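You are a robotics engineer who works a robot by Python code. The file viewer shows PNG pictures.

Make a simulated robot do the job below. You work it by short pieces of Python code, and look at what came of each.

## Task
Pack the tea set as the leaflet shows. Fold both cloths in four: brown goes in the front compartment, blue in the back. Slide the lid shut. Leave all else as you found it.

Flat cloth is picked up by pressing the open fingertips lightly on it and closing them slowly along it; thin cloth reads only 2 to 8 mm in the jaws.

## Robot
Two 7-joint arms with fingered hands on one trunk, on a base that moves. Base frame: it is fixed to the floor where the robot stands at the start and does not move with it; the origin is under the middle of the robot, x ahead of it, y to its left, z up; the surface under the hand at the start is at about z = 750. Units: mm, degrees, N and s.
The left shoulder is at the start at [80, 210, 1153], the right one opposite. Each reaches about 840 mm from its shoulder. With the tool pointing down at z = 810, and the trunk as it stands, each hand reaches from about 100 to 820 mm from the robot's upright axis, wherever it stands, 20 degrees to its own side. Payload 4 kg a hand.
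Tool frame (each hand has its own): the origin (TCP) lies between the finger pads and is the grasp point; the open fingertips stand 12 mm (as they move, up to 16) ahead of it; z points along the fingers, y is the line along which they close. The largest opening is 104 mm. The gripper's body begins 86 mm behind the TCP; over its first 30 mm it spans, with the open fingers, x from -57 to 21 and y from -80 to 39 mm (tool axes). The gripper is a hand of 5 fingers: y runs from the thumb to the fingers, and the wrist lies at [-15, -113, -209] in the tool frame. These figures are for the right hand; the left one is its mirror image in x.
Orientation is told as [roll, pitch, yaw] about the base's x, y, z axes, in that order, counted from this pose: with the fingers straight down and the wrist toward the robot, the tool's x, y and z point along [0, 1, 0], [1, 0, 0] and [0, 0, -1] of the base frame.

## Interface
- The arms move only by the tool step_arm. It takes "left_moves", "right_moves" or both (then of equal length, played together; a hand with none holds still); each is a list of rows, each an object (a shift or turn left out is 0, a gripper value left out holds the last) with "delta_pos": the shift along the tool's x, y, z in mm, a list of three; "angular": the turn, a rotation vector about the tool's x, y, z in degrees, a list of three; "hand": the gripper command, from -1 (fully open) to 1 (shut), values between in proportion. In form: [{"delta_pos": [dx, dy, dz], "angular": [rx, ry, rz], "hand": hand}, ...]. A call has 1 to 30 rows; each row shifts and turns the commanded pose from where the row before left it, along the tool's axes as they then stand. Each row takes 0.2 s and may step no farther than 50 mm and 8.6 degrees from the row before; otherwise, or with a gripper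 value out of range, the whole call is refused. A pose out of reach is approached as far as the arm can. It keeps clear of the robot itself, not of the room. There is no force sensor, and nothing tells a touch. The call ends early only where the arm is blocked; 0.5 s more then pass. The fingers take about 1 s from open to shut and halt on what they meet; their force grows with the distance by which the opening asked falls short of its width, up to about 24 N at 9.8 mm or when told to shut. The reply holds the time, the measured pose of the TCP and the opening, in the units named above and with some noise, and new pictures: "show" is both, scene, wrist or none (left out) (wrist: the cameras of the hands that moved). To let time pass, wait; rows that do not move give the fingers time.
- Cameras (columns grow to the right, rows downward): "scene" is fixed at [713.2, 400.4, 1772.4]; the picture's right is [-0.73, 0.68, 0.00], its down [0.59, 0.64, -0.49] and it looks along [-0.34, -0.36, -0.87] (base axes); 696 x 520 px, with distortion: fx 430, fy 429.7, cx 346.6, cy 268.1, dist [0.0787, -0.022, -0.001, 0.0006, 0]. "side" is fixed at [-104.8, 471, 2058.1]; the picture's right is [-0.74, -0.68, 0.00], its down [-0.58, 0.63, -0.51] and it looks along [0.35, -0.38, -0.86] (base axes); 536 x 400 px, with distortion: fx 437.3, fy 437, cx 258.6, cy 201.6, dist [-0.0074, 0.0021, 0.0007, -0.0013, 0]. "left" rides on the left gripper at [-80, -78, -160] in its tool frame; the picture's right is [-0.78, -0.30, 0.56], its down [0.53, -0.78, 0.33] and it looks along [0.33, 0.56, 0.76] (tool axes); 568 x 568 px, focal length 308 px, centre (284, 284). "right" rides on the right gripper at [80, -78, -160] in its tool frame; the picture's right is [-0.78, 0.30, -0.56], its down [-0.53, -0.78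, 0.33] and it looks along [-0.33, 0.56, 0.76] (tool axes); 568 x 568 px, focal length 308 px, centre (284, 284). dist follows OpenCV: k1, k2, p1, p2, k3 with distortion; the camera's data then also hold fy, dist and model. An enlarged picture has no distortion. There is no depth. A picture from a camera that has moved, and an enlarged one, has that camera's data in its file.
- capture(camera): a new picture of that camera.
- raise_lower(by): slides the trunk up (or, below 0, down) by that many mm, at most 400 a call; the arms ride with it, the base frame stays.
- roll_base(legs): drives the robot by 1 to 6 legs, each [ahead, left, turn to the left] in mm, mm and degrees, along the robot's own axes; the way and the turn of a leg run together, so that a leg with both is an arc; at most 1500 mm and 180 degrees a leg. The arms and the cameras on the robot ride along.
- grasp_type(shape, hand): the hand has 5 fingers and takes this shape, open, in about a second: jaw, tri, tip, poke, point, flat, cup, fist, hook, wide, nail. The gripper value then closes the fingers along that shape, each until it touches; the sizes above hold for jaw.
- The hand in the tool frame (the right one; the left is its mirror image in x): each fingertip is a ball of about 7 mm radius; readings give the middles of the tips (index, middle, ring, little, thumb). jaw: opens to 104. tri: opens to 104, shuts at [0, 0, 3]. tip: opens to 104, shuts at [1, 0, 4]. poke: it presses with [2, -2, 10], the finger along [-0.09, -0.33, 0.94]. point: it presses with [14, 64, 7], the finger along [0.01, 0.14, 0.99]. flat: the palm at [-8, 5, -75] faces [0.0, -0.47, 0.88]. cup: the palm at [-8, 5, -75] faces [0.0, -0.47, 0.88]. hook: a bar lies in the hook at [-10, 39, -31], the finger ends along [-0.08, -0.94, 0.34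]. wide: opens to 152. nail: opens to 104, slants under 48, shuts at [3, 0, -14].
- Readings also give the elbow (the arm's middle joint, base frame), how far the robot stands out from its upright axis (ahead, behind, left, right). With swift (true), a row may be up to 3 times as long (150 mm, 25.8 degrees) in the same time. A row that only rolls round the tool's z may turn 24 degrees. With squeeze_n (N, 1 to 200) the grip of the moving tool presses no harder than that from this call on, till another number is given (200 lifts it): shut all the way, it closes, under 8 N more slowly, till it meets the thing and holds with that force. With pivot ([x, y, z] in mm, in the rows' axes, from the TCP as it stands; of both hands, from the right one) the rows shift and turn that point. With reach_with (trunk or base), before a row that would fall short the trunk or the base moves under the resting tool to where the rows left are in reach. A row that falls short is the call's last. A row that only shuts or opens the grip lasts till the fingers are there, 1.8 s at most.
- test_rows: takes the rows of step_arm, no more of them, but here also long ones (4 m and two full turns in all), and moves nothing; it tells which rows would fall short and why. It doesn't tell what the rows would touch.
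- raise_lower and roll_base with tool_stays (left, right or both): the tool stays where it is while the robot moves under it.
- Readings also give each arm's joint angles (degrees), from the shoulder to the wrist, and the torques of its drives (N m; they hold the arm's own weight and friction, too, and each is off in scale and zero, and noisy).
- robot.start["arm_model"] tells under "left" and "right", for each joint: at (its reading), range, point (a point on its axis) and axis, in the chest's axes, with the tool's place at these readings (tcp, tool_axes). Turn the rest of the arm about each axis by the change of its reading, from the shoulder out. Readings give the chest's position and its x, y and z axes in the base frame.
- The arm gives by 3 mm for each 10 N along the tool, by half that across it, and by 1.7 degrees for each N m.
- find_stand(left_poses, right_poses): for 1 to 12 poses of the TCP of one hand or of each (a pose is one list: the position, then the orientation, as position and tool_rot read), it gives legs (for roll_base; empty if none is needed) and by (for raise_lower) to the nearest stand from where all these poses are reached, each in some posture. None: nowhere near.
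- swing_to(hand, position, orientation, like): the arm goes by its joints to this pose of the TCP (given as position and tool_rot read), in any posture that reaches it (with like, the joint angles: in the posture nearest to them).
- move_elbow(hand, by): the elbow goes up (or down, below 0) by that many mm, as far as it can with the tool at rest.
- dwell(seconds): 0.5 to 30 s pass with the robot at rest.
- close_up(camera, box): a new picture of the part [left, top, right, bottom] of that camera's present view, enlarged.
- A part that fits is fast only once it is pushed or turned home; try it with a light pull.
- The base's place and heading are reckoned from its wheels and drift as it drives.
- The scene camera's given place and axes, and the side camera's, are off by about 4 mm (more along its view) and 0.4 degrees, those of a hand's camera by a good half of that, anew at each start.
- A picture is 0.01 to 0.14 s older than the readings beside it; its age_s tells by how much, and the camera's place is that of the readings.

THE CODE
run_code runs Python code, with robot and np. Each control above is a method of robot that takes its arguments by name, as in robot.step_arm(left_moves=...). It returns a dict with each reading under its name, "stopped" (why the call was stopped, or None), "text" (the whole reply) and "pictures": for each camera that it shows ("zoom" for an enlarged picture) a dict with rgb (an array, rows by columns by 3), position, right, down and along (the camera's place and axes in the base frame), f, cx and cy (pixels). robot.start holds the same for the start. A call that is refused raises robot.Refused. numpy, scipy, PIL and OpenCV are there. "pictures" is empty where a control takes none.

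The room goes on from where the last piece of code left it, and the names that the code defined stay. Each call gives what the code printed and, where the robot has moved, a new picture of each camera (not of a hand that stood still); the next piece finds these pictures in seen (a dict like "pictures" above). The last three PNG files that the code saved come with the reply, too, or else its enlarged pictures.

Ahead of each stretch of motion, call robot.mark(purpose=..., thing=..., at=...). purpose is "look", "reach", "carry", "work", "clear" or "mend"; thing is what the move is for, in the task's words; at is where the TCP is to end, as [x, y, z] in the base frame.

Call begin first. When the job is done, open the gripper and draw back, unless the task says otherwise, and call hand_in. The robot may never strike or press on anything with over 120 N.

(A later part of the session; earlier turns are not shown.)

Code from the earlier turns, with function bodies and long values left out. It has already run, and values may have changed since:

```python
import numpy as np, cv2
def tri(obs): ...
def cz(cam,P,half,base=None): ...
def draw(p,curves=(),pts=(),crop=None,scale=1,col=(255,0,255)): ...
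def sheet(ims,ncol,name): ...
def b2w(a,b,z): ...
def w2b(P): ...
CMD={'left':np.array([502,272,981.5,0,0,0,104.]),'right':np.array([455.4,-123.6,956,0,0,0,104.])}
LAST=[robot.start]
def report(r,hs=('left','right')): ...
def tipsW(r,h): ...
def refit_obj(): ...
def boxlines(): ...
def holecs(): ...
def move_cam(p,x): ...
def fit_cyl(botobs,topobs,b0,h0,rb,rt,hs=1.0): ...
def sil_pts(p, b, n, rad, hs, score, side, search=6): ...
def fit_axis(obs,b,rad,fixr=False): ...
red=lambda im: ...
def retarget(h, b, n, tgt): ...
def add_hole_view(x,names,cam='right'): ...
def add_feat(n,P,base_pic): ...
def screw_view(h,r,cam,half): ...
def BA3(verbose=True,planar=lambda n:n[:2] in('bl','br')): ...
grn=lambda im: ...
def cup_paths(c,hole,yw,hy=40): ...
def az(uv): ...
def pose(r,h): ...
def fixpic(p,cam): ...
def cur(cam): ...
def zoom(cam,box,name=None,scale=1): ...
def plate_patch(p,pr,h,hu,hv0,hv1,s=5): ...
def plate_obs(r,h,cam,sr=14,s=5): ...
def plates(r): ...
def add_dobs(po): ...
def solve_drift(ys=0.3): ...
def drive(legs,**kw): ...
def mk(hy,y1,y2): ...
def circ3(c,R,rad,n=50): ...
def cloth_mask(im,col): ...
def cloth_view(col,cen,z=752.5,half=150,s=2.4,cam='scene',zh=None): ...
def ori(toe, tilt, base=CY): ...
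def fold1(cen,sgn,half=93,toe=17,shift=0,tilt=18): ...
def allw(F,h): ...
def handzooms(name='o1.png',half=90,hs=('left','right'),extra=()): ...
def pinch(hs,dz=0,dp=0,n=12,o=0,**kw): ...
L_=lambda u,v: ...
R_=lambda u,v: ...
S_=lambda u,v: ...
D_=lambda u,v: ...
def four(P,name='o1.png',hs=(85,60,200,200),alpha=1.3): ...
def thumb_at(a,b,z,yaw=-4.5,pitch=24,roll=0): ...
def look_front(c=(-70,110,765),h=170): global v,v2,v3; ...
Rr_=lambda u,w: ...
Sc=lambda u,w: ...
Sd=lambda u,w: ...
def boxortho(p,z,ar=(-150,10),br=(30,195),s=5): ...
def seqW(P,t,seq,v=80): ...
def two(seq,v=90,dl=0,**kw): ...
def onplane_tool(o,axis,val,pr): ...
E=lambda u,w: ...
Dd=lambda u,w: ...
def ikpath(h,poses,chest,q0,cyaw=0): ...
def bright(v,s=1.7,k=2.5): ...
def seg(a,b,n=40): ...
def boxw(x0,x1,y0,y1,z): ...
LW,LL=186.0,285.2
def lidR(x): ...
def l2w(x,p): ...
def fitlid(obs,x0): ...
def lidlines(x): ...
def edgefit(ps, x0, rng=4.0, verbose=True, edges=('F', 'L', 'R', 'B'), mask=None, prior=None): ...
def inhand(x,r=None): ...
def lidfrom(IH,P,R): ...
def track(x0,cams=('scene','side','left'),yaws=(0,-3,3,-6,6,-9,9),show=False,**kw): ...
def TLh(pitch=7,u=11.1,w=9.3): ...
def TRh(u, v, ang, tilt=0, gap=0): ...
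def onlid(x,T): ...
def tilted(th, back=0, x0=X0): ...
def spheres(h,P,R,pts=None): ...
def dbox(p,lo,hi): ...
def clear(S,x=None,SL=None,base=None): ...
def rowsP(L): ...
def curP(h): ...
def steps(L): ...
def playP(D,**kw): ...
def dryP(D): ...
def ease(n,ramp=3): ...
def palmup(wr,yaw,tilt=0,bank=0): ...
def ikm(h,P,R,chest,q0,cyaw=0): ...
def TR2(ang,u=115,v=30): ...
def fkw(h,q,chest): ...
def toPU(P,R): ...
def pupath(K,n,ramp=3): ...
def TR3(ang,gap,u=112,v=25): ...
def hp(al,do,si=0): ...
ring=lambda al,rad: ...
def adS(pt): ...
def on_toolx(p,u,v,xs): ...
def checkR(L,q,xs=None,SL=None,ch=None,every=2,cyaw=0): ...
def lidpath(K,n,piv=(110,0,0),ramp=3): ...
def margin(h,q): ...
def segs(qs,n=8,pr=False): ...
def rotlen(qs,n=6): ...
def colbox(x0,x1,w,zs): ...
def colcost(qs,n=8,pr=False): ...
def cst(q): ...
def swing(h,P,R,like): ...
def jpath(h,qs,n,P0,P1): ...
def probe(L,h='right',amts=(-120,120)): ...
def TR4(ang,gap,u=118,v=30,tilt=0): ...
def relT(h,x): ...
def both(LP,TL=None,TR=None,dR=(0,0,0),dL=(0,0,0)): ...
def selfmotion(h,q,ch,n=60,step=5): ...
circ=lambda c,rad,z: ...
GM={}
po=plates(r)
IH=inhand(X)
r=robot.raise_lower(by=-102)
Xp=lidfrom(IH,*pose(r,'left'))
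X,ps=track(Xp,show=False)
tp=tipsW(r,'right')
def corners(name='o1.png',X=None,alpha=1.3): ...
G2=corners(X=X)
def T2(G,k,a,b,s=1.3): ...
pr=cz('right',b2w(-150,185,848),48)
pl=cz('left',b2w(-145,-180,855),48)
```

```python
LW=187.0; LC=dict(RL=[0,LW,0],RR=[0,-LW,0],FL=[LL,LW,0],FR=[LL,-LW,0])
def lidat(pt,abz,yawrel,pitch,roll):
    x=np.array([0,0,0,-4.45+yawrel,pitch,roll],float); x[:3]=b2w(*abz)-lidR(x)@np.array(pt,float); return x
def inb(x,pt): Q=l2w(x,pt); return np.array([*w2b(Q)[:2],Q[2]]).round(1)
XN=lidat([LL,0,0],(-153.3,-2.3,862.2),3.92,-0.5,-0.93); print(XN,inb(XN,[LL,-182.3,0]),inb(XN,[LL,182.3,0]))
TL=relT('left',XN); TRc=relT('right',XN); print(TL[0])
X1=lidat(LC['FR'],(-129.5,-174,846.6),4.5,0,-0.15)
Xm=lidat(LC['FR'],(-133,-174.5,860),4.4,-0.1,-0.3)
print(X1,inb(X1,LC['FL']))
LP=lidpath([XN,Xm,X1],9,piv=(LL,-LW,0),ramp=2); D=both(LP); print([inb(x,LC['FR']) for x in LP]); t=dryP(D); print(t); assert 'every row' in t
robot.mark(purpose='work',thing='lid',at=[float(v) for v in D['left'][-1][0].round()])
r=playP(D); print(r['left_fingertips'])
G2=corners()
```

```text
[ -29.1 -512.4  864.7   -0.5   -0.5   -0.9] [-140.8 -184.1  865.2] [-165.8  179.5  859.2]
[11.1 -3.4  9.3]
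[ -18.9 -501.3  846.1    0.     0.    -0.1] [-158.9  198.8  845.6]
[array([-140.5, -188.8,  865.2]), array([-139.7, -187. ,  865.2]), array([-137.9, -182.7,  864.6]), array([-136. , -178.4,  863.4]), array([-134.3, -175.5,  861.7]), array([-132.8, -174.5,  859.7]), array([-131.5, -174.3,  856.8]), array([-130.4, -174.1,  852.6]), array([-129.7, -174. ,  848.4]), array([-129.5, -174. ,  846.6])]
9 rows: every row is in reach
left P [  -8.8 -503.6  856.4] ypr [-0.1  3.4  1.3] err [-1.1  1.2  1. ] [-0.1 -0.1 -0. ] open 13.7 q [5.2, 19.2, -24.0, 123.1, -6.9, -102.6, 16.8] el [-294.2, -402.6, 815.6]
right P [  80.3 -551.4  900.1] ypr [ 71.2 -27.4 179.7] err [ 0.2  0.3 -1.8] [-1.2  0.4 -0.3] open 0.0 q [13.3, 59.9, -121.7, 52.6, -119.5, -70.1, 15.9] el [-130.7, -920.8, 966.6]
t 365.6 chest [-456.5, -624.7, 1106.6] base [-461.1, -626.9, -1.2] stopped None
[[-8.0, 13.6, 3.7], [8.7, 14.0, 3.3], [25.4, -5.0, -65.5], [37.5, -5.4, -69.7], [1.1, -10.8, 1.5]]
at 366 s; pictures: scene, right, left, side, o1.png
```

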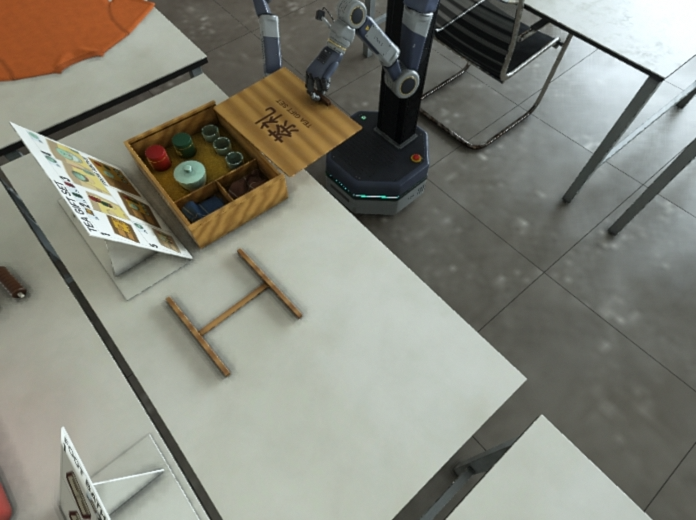

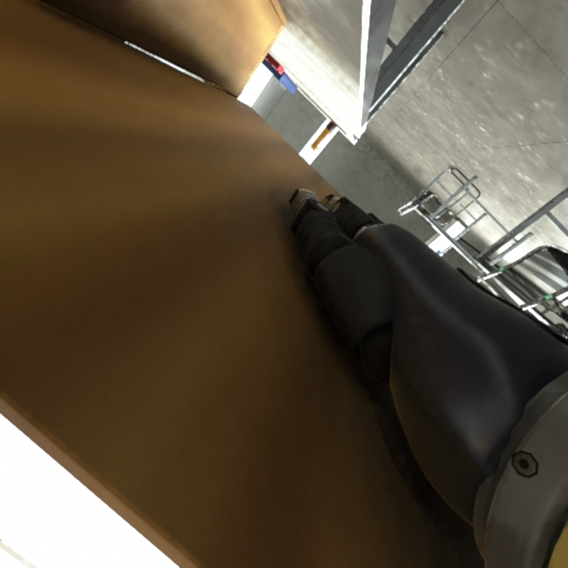

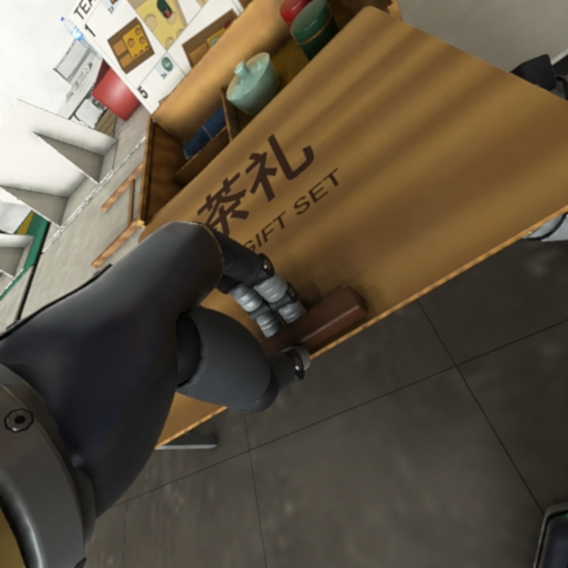

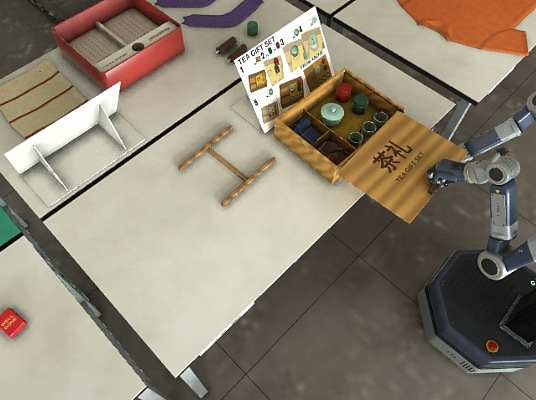

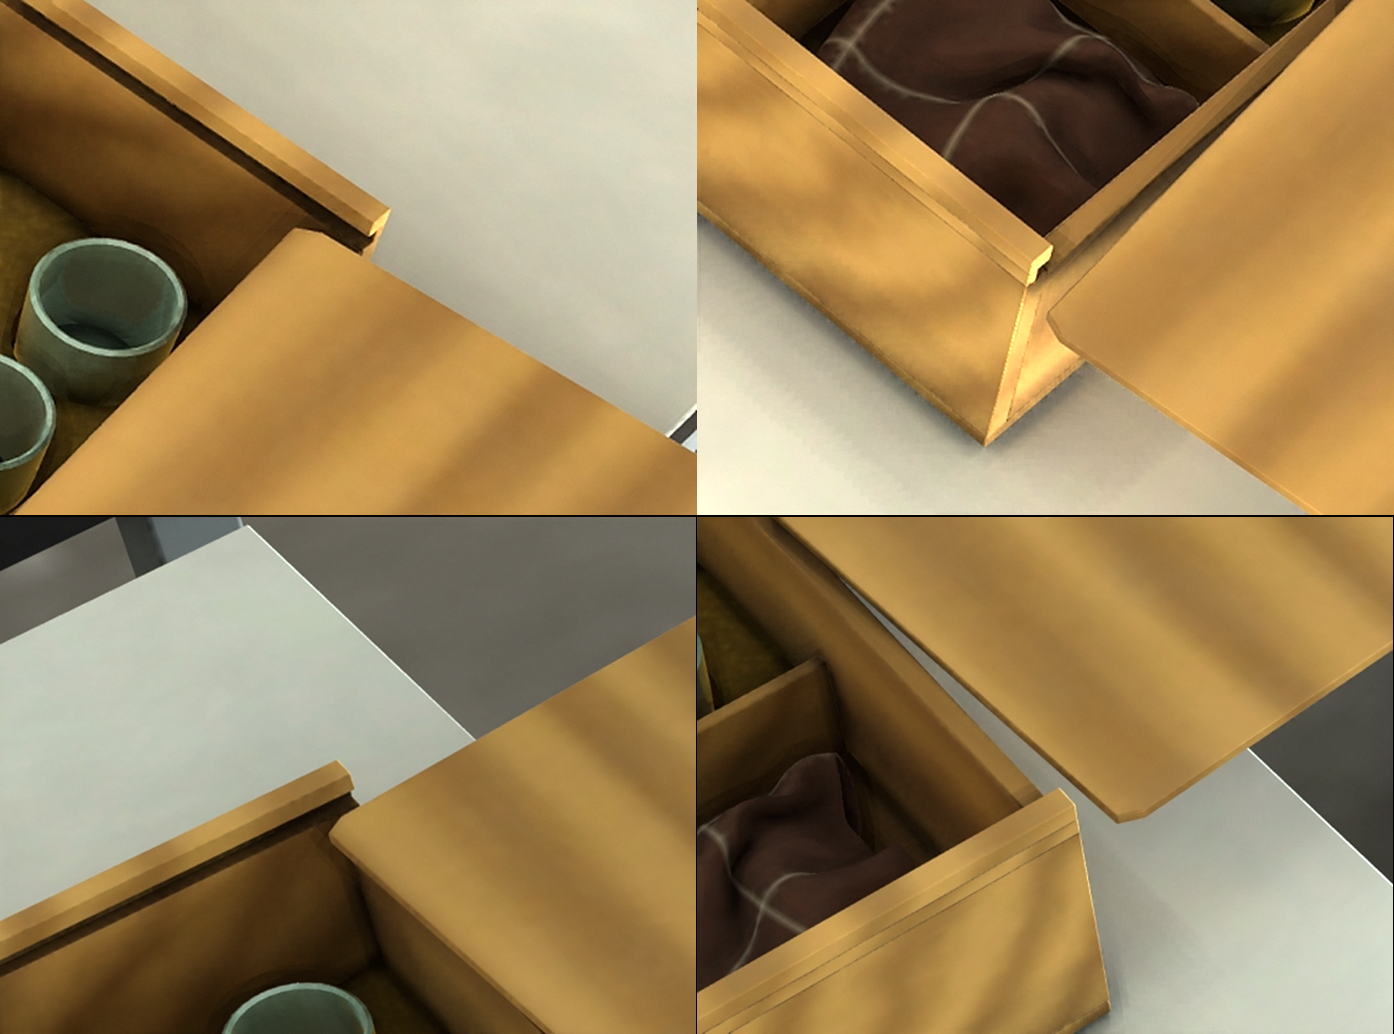

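```python
print('FR1',T2(G2,'R',(296,228),(330,834-517)),'FR2',T2(G2,'R',(323,232),(340,820-517)))
print('FL1',T2(G2,'L',(1048-697,313),(1119-697,814-517)),'FL2',T2(G2,'L',(1061-697,338),(1147-697,810-517)))
ims=[]
for c,h in (('side',14),('scene',17)):
    p=cz(c,b2w(-143,-178,843),h); ims.append(cv2.convertScaleAbs(p['rgb'],alpha=1.4))
ims.append(cv2.convertScaleAbs(cz('left',b2w(-140,-178,843),30)['rgb'],alpha=1.3))
ims.append(cv2.convertScaleAbs(cz('right',b2w(-148,120,840),90)['rgb'],alpha=1.5))
sheet(ims,2,'o1.png')
```

```text
FR1 (array([-129.6, -168.3,  846.1]), [np.float64(0.27788557566506006), np.float64(0.27788557566490335)]) FR2 (array([-136.2, -174.1,  844.8]), [np.float64(0.5155073534516961), np.float64(0.5155073534518296)])
FL1 (array([-160. ,  195.6,  843.6]), [np.float64(0.0026542207620927735), np.float64(0.0026542207620802766)]) FL2 (array([-168.1,  198.9,  842.6]), [np.float64(0.005113131083309225), np.float64(0.00511313108324207)])
at 366 s; pictures: o1.png
```

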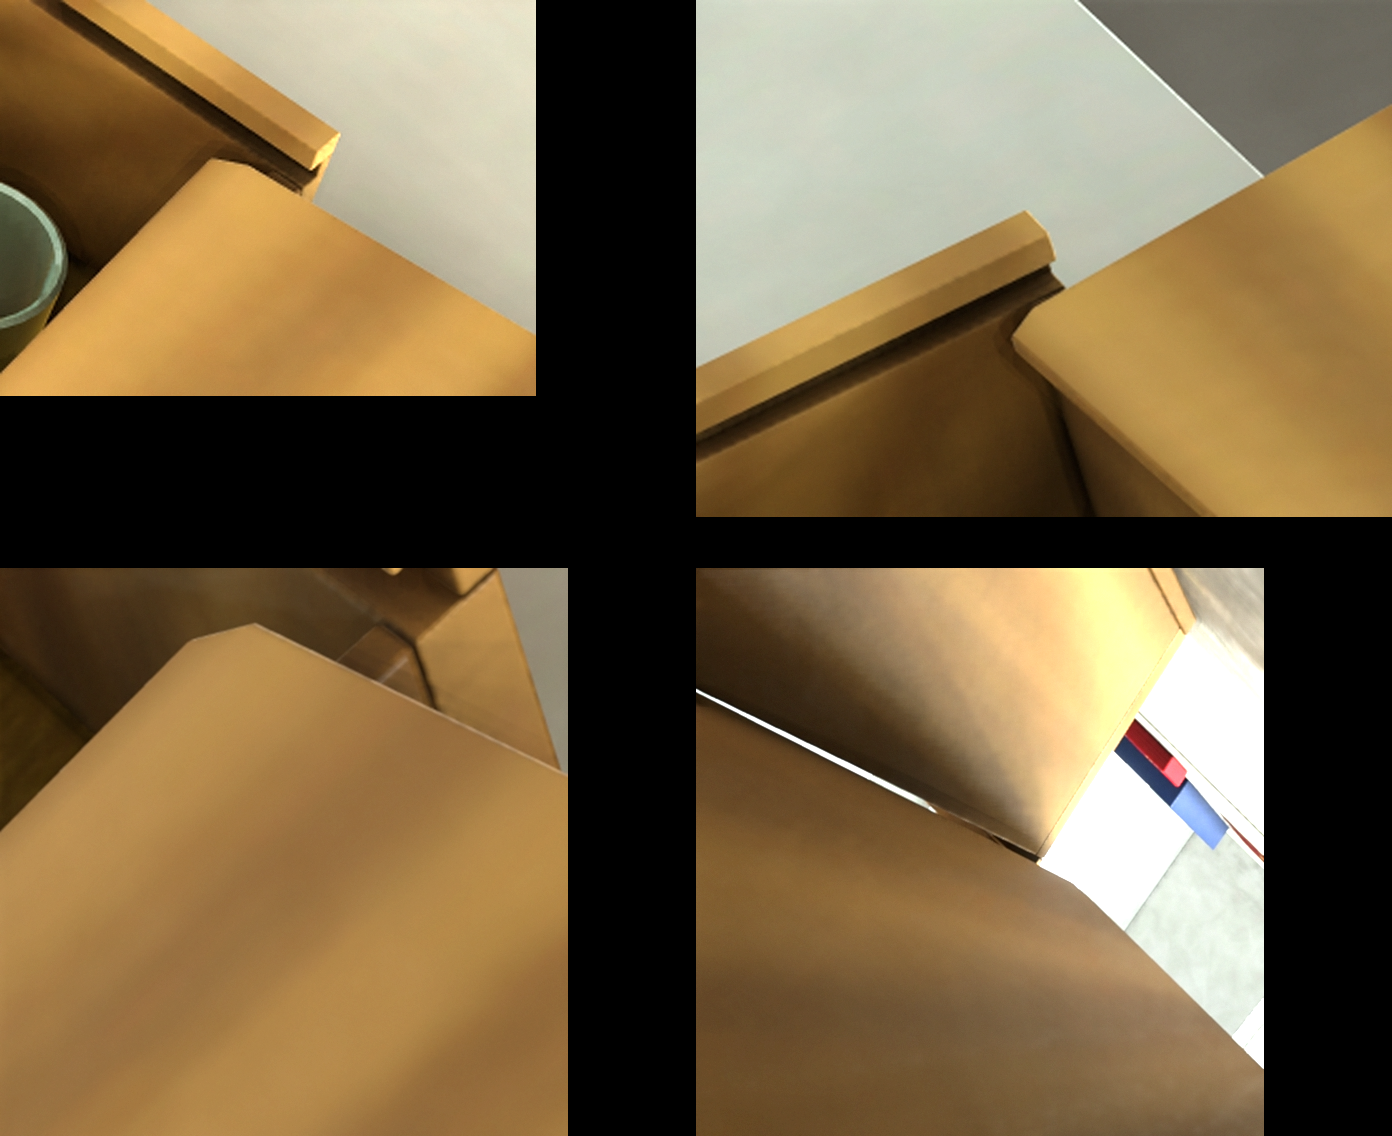

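```python
XN=lidat([LL,0,0],(-144.8,13.0,844.3),4.78,-0.5,-0.36); print(inb(XN,[LL,-182.3,0]),inb(XN,[LL,182.3,0]))
TL=relT('left',XN); TRc=relT('right',XN)
Xm=lidat(LC['FR'],(-129.3,-176,844.0),4.6,-0.4,0.0)
X2=lidat(LC['FR'],(-129.5,-188,843.9),3.9,-0.35,0.05); print(inb(X2,[LL,182.3,0]),X2-XN)
LP=lidpath([XN,Xm,X2],7,piv=(LL,-LW,0),ramp=2); D=both(LP); print([inb(x,LC['FR']) for x in LP]); t=dryP(D); print(t); assert 'every row' in t
robot.mark(purpose='work',thing='lid',at=[float(v) for v in D['left'][-1][0].round()])
r=playP(D); print(r['left_fingertips'])
G2=corners()
def near():
    ims=[]
    for c,h in (('side',14),('scene',17)):
        p=cz(c,b2w(-143,-178,843),h); ims.append(cv2.convertScaleAbs(p['rgb'],alpha=1.4))
    ims.append(cv2.convertScaleAbs(cz('left',b2w(-140,-178,843),30)['rgb'],alpha=1.3))
    ims.append(cv2.convertScaleAbs(cz('right',b2w(-148,160,840),50)['rgb'],alpha=1.5))
    sheet(ims,2,'o2.png')
near()
```

```text
[-129.6 -168.7  845.4] [-160.   194.7  843.2]
[-154.6  180.4  844.2] [  1.5 -10.2  -1.   -0.9   0.2   0.4]
[array([-129.2, -173.3,  845.5]), array([-129.2, -174.2,  844.9]), array([-129.3, -176.3,  844. ]), array([-129.4, -178.9,  843.9]), array([-129.4, -181.6,  843.9]), array([-129.5, -184.4,  843.9]), array([-129.5, -186.9,  843.9]), array([-129.5, -188. ,  843.9])]
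7 rows: every row is in reach
left P [  -5.1 -513.1  854.5] ypr [-1.2  3.7  1.8] err [1.3 2.  0.1] [ 0.  -0.3 -0.2] open 13.3 q [3.9, 19.7, -24.9, 122.2, -7.6, -102.2, 17.4] el [-290.7, -404.7, 813.6]
right P [  80.9 -564.7  900. ] ypr [ 70.3 -26.7 179.7] err [ 0.2 -0.8 -0.8] [-0.9  0.4 -0.3] open 0.0 q [15.1, 59.5, -122.1, 53.1, -119.7, -71.2, 15.5] el [-135.4, -925.4, 963.9]
t 367.5 chest [-456.5, -624.7, 1106.6] base [-461.1, -626.9, -1.2] stopped None
[[-8.0, 13.6, 3.7], [8.7, 14.0, 3.3], [25.4, -5.0, -65.5], [37.5, -5.4, -69.7], [-0.7, -10.7, 1.8]]
at 367 s; pictures: scene, right, left, side, o1.png, o2.png
```

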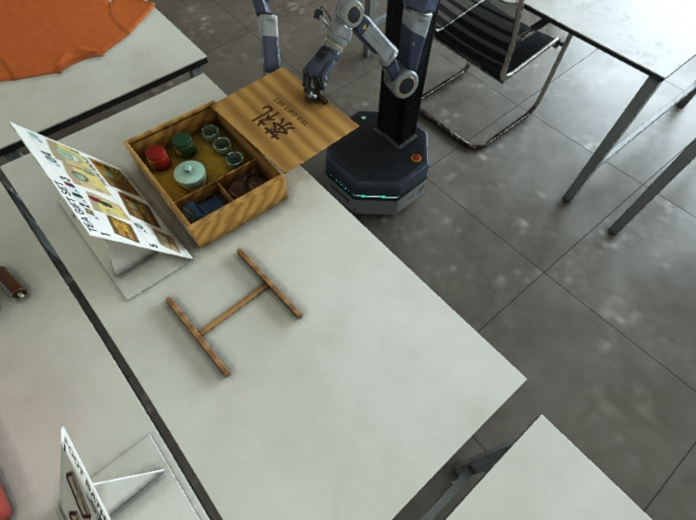

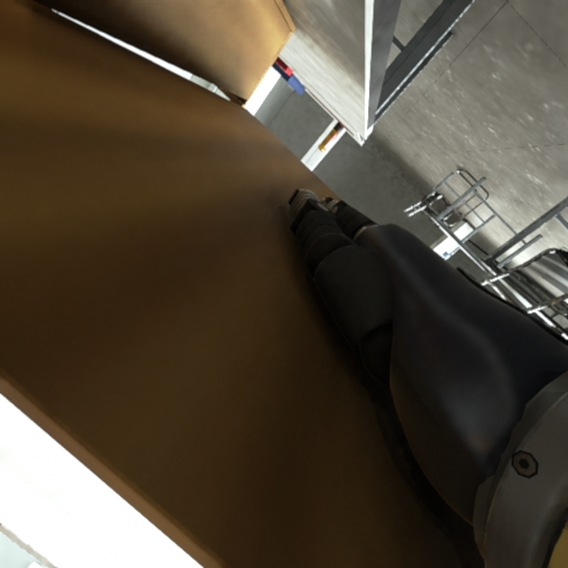

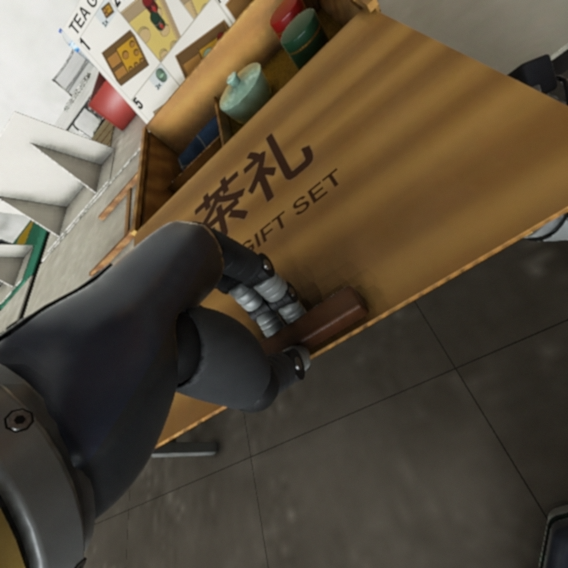

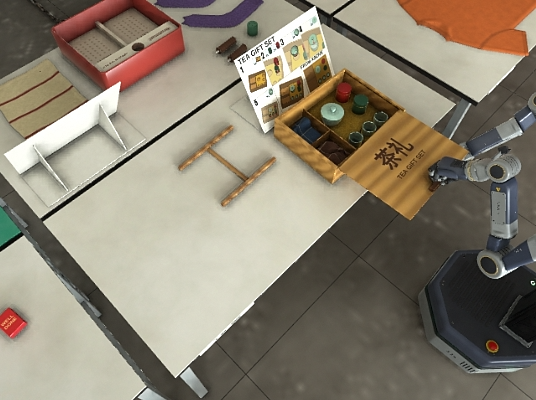

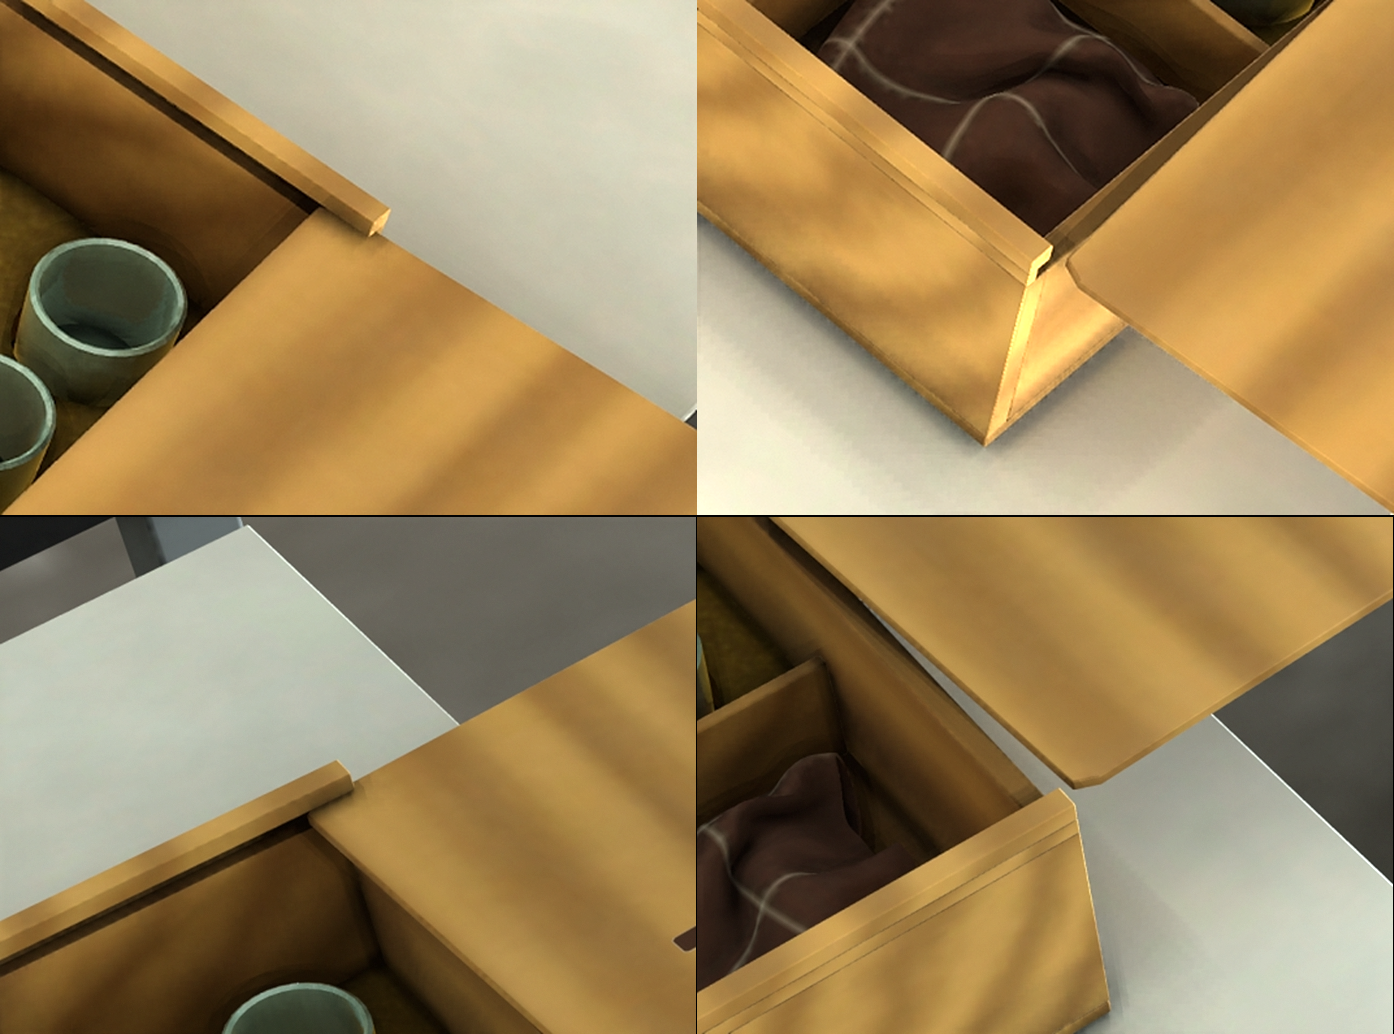

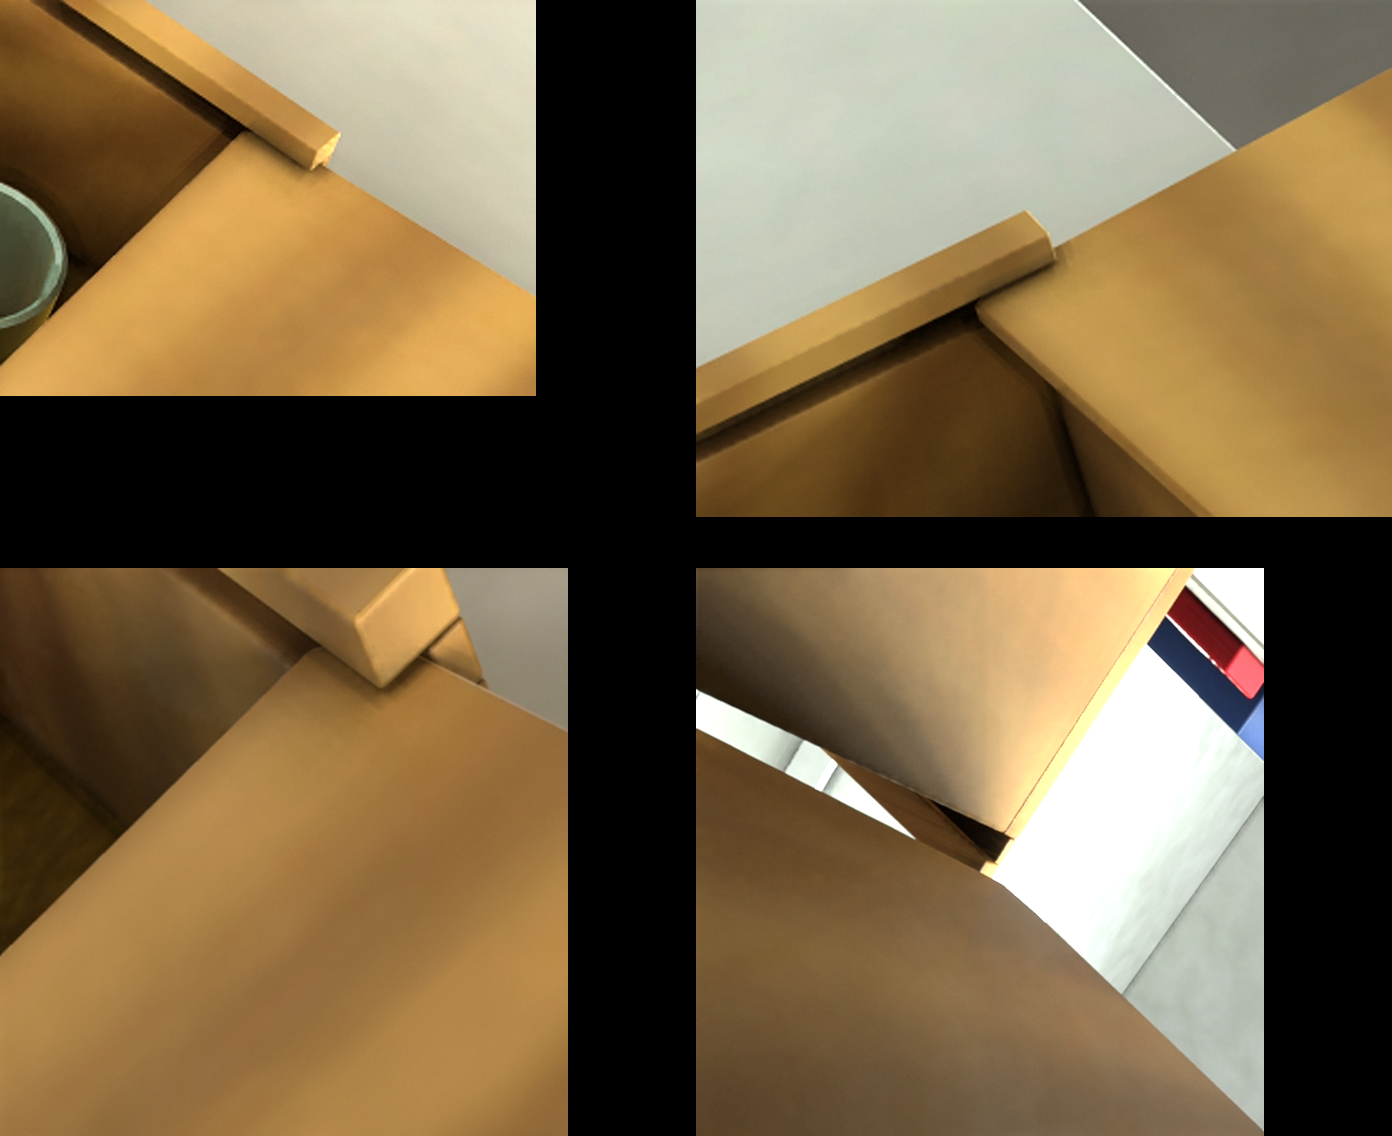

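```python
print('FR1',T2(G2,'R',(316,208),(309,815-517)))
print('FL1',T2(G2,'L',(1066-697,259),(1074-697,779-517)),'FL2',T2(G2,'L',(1079-697,284),(1103-697,774-517)))
X,ps=track(X2,cams=('scene','side'),show=False,edges=('L','R','B')); print([inb(X,v) for v in LC.values()])
tp=tipsW(r,'right'); print(tp)
```

```text
FR1 (array([-128.6, -180.2,  846.3]), [np.float64(0.08694662317688047), np.float64(0.08694662317726254)])
FL1 (array([-153.6,  182.3,  852. ]), [np.float64(0.2392360645341531), np.float64(0.23923606453405358)]) FL2 (array([-162. ,  185.9,  851.6]), [np.float64(0.29134642429476326), np.float64(0.2913464242949157)])
0 {'L': (40, 0.3), 'R': (38, -0.3), 'B': (31, 0.0)}
1 {'L': (37, -0.6), 'R': (38, 0.7), 'B': (27, -0.3)}
lid [ -16.6 -510.2  845.5   -0.2    1.1    0.8] {'RL': [-16.0, -323.2, 848.2], 'RR': [-17.2, -697.1, 842.8], 'FL': [269.2, -324.2, 853.9], 'FR': [268.0, -698.1, 848.5]}
[array([-439.4,  167.9,  848.2]), array([-411.6, -205.1,  842.8]), array([-155.1,  189. ,  853.9]), array([-127.2, -183.9,  848.5])]
[[ 116.7 -498.3  835.5]
 [ 100.  -480.4  836.7]
 [  76.2 -481.1  834.8]
 [  47.2 -498.   833.6]
 [ 125.1 -547.7  832.5]]
at 367 s; pictures: 1487_zoom.png, 1489_zoom.png
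```

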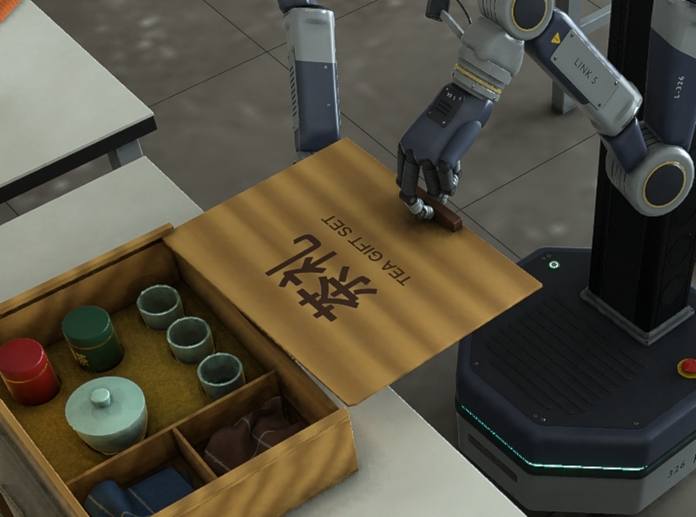

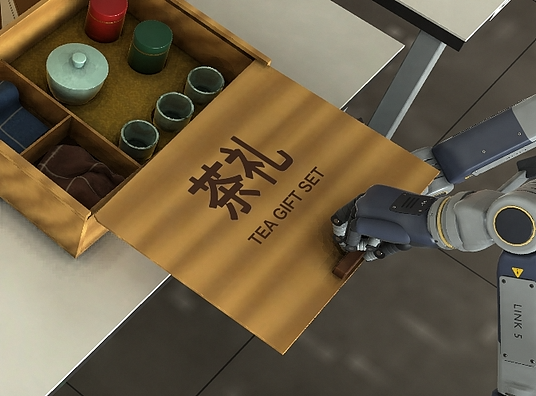

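```python
XN=lidat([LL,0,0],(-141.1,0.3,848.8),3.93,0.72,1.0); print(XN,inb(XN,[LL,-182.3,0]),inb(XN,[LL,182.3,0]))
TL=relT('left',XN); TRc=relT('right',XN)
X3=lidat([LL,0,0],(-141.1,-0.7,843.0),3.6,-0.4,-0.25); print(X3-XN,inb(X3,[LL,-182.3,0]),inb(X3,[LL,182.3,0]),l2w(X3,[125,20,0])-l2w(XN,[125,20,0]))
LP=lidpath([XN,X3],4,piv=(LL,-LW,0),ramp=2); D=both(LP)
robot.mark(purpose='work',thing='lid',at=[float(v) for v in D['left'][-1][0].round()])
r=playP(D); print(r['left_fingertips'])
G2=corners(); near()
```

```text
[ -16.7 -510.8  845.2   -0.5    0.7    1. ] [-128.6 -181.5  845.6] [-153.6  182.1  852. ]
[-0.1  0.6 -0.2 -0.3 -1.1 -1.2] [-129.6 -182.6  843.8] [-152.6  181.2  842.2] [ 0.  -0.1 -3.1]
left P [  -4.5 -512.1  854.2] ypr [-1.3  2.5  0.8] err [1.8 2.2 0.1] [ 0.3 -0.2 -0.1] open 13.3 q [4.2, 20.4, -24.0, 121.6, -5.8, -103.0, 17.5] el [-288.0, -403.0, 817.7]
right P [  81.9 -565.1  898.2] ypr [  70.6  -27.9 -179.5] err [ 0.5 -2.5 -1.6] [-0.6  0.3 -0. ] open 95.8 q [15.7, 60.0, -122.4, 54.4, -119.4, -69.5, 15.7] el [-136.2, -931.4, 966.8]
t 368.5 chest [-456.6, -624.8, 1106.6] base [-461.1, -626.9, -1.3] stopped None
[[-8.0, 13.6, 3.7], [8.7, 14.0, 3.3], [25.4, -5.0, -65.5], [37.5, -5.4, -69.7], [-0.7, -10.7, 1.8]]
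at 369 s; pictures: scene, right, side, o1.png, o2.png
```

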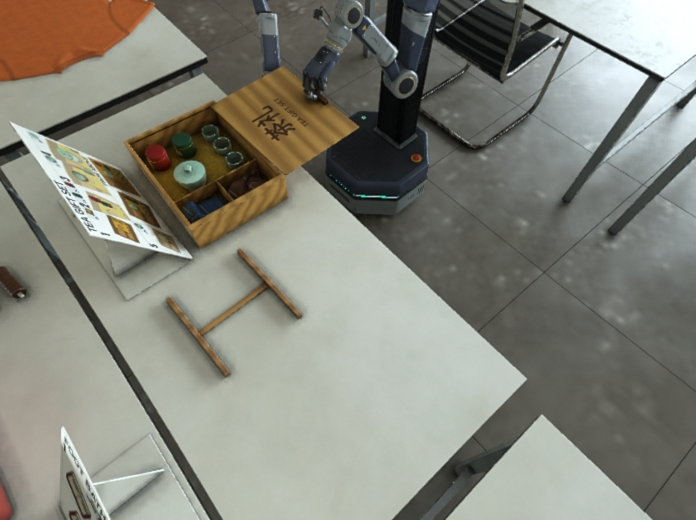

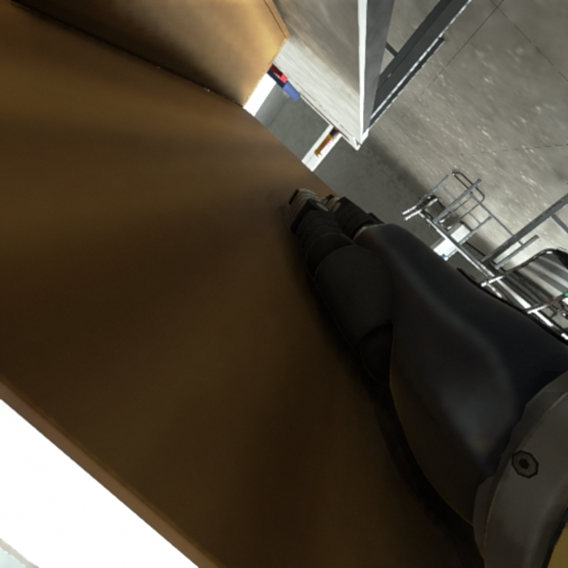

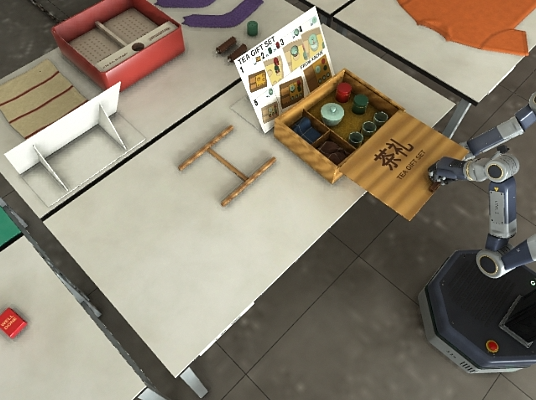

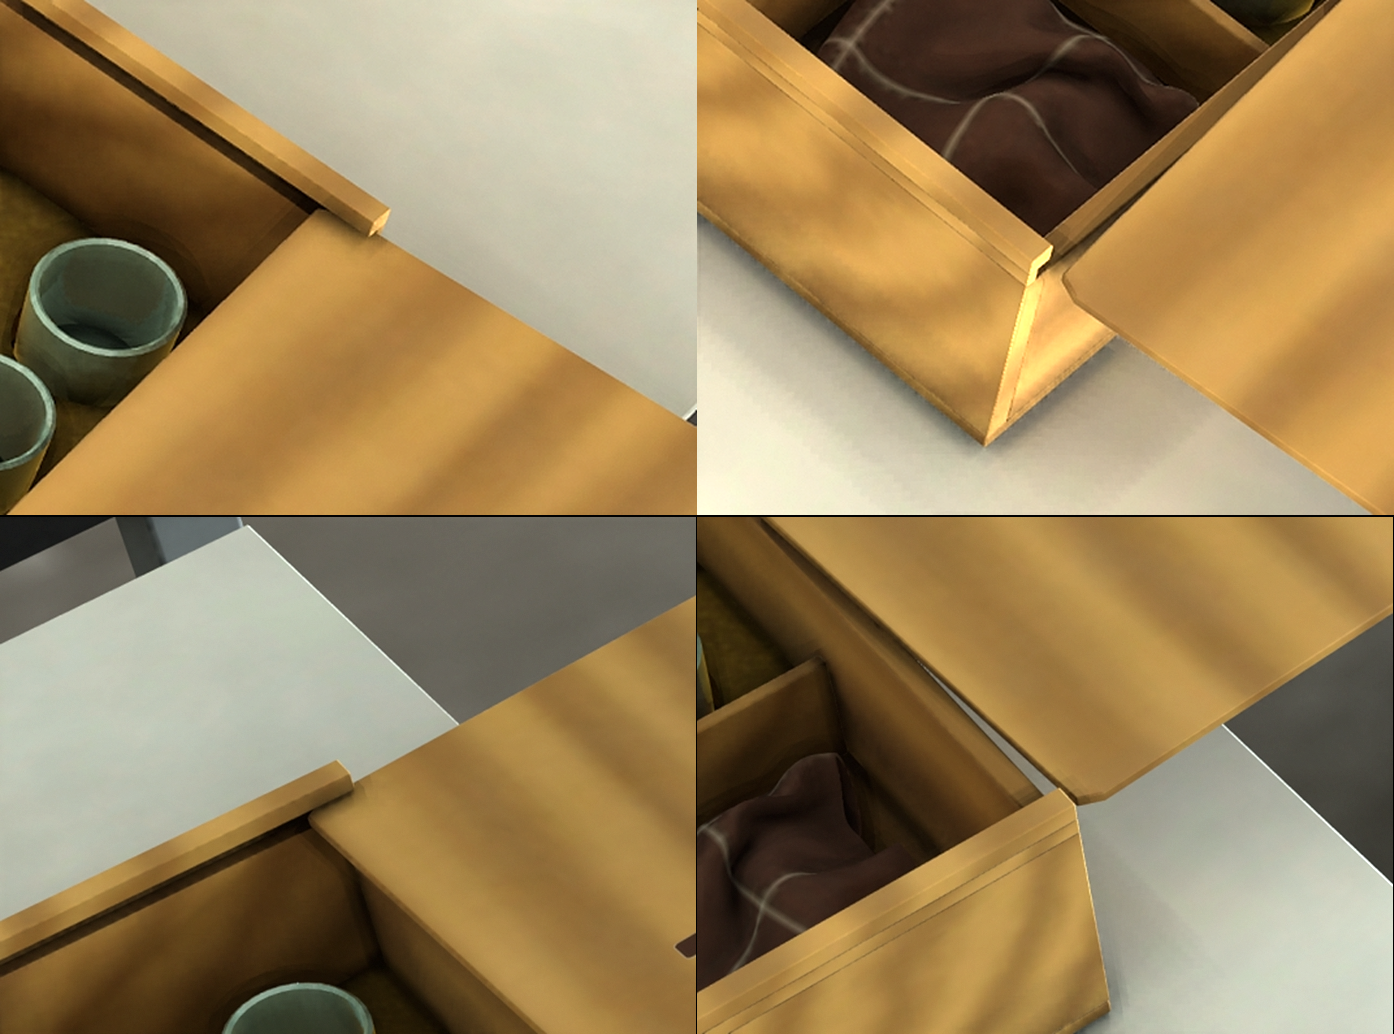

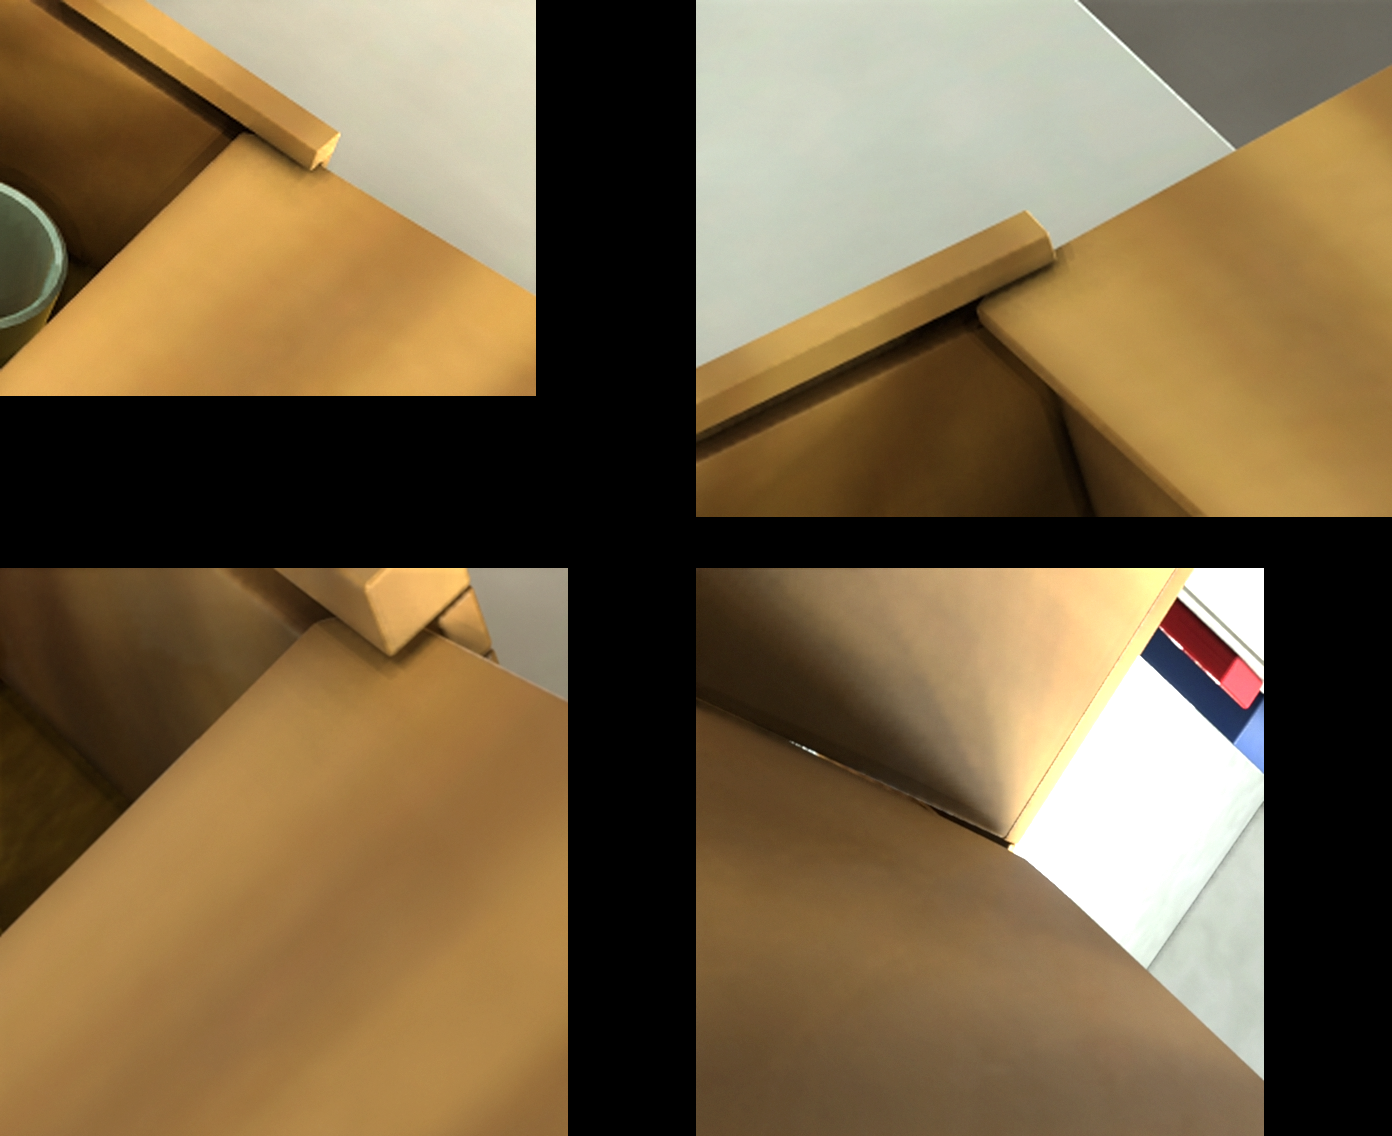

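```python
print('FL1',T2(G2,'L',(1063-697,274),(1081-697,796-517)),'FR1',T2(G2,'R',(316,210),(310,816-517)))
XN=lidat([LL,0,0],(-141.0,0.6,844.4),3.8,-0.1,0)
TL=relT('left',XN); TRc=relT('right',XN)
Xm=lidat([LL,0,0],(-137,-0.3,844.0),0.8,-0.2,0)
X4=lidat([LL,0,0],(-115,0.2,844.0),0.0,-0.15,0)
LP=lidpath([XN,Xm,X4],10,piv=(0,0,0),ramp=2); D=both(LP,dR=(0,0,-1.5)); print([inb(x,[LL,182.3,0]) for x in LP]); t=dryP(D); print(t); assert 'every row' in t
robot.mark(purpose='work',thing='lid',at=[float(v) for v in D['left'][-1][0].round()])
r=playP(D); print(r['left_fingertips'],r['left_joint torques'])
G2=corners()
```

```text
FL1 (array([-154.3,  183.1,  845.1]), [np.float64(0.23276398551854233), np.float64(0.23276398551850622)]) FR1 (array([-128.8, -180.2,  845.6]), [np.float64(0.16082643473901578), np.float64(0.16082643473916672)])
[array([-153.1,  182.5,  844.4]), array([-151.8,  182.5,  844.3]), array([-148.4,  182.4,  844.2]), array([-144.3,  182.2,  844.1]), array([-140.6,  182.1,  844. ]), array([-137.5,  181.9,  844. ]), array([-133.4,  181.8,  844. ]), array([-128.4,  181.8,  844. ]), array([-122.6,  182. ,  844. ]), array([-117.3,  182.3,  844. ]), array([-115. ,  182.5,  844. ])]
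10 rows: every row is in reach
left P [  21.3 -496.1  854.6] ypr [-5.   2.2  0.4] err [1.1 2.5 0.7] [-0.1  0.1  0. ] open 13.4 q [7.7, 23.4, -20.8, 117.1, 1.2, -100.1, 10.8] el [-274.1, -398.0, 822.9]
right P [ 103.6 -553.2  897.2] ypr [  66.5  -27.9 -179.3] err [-0.9 -0.7 -0.8] [-0.5  0.5 -0.4] open 0.0 q [12.0, 58.7, -118.9, 50.1, -116.7, -67.6, 14.3] el [-136.4, -913.2, 959.0]
t 371.0 chest [-456.6, -624.7, 1106.6] base [-461.1, -626.9, -1.2] stopped None
[[-8.0, 13.6, 3.7], [8.7, 14.0, 3.3], [25.4, -5.0, -65.5], [37.5, -5.4, -69.7], [-0.7, -10.7, 1.8]] [-0.58, 8.36, 0.02, 5.02, -0.26, 1.21, 0.19]
at 371 s; pictures: scene, right, left, side, o1.png
```

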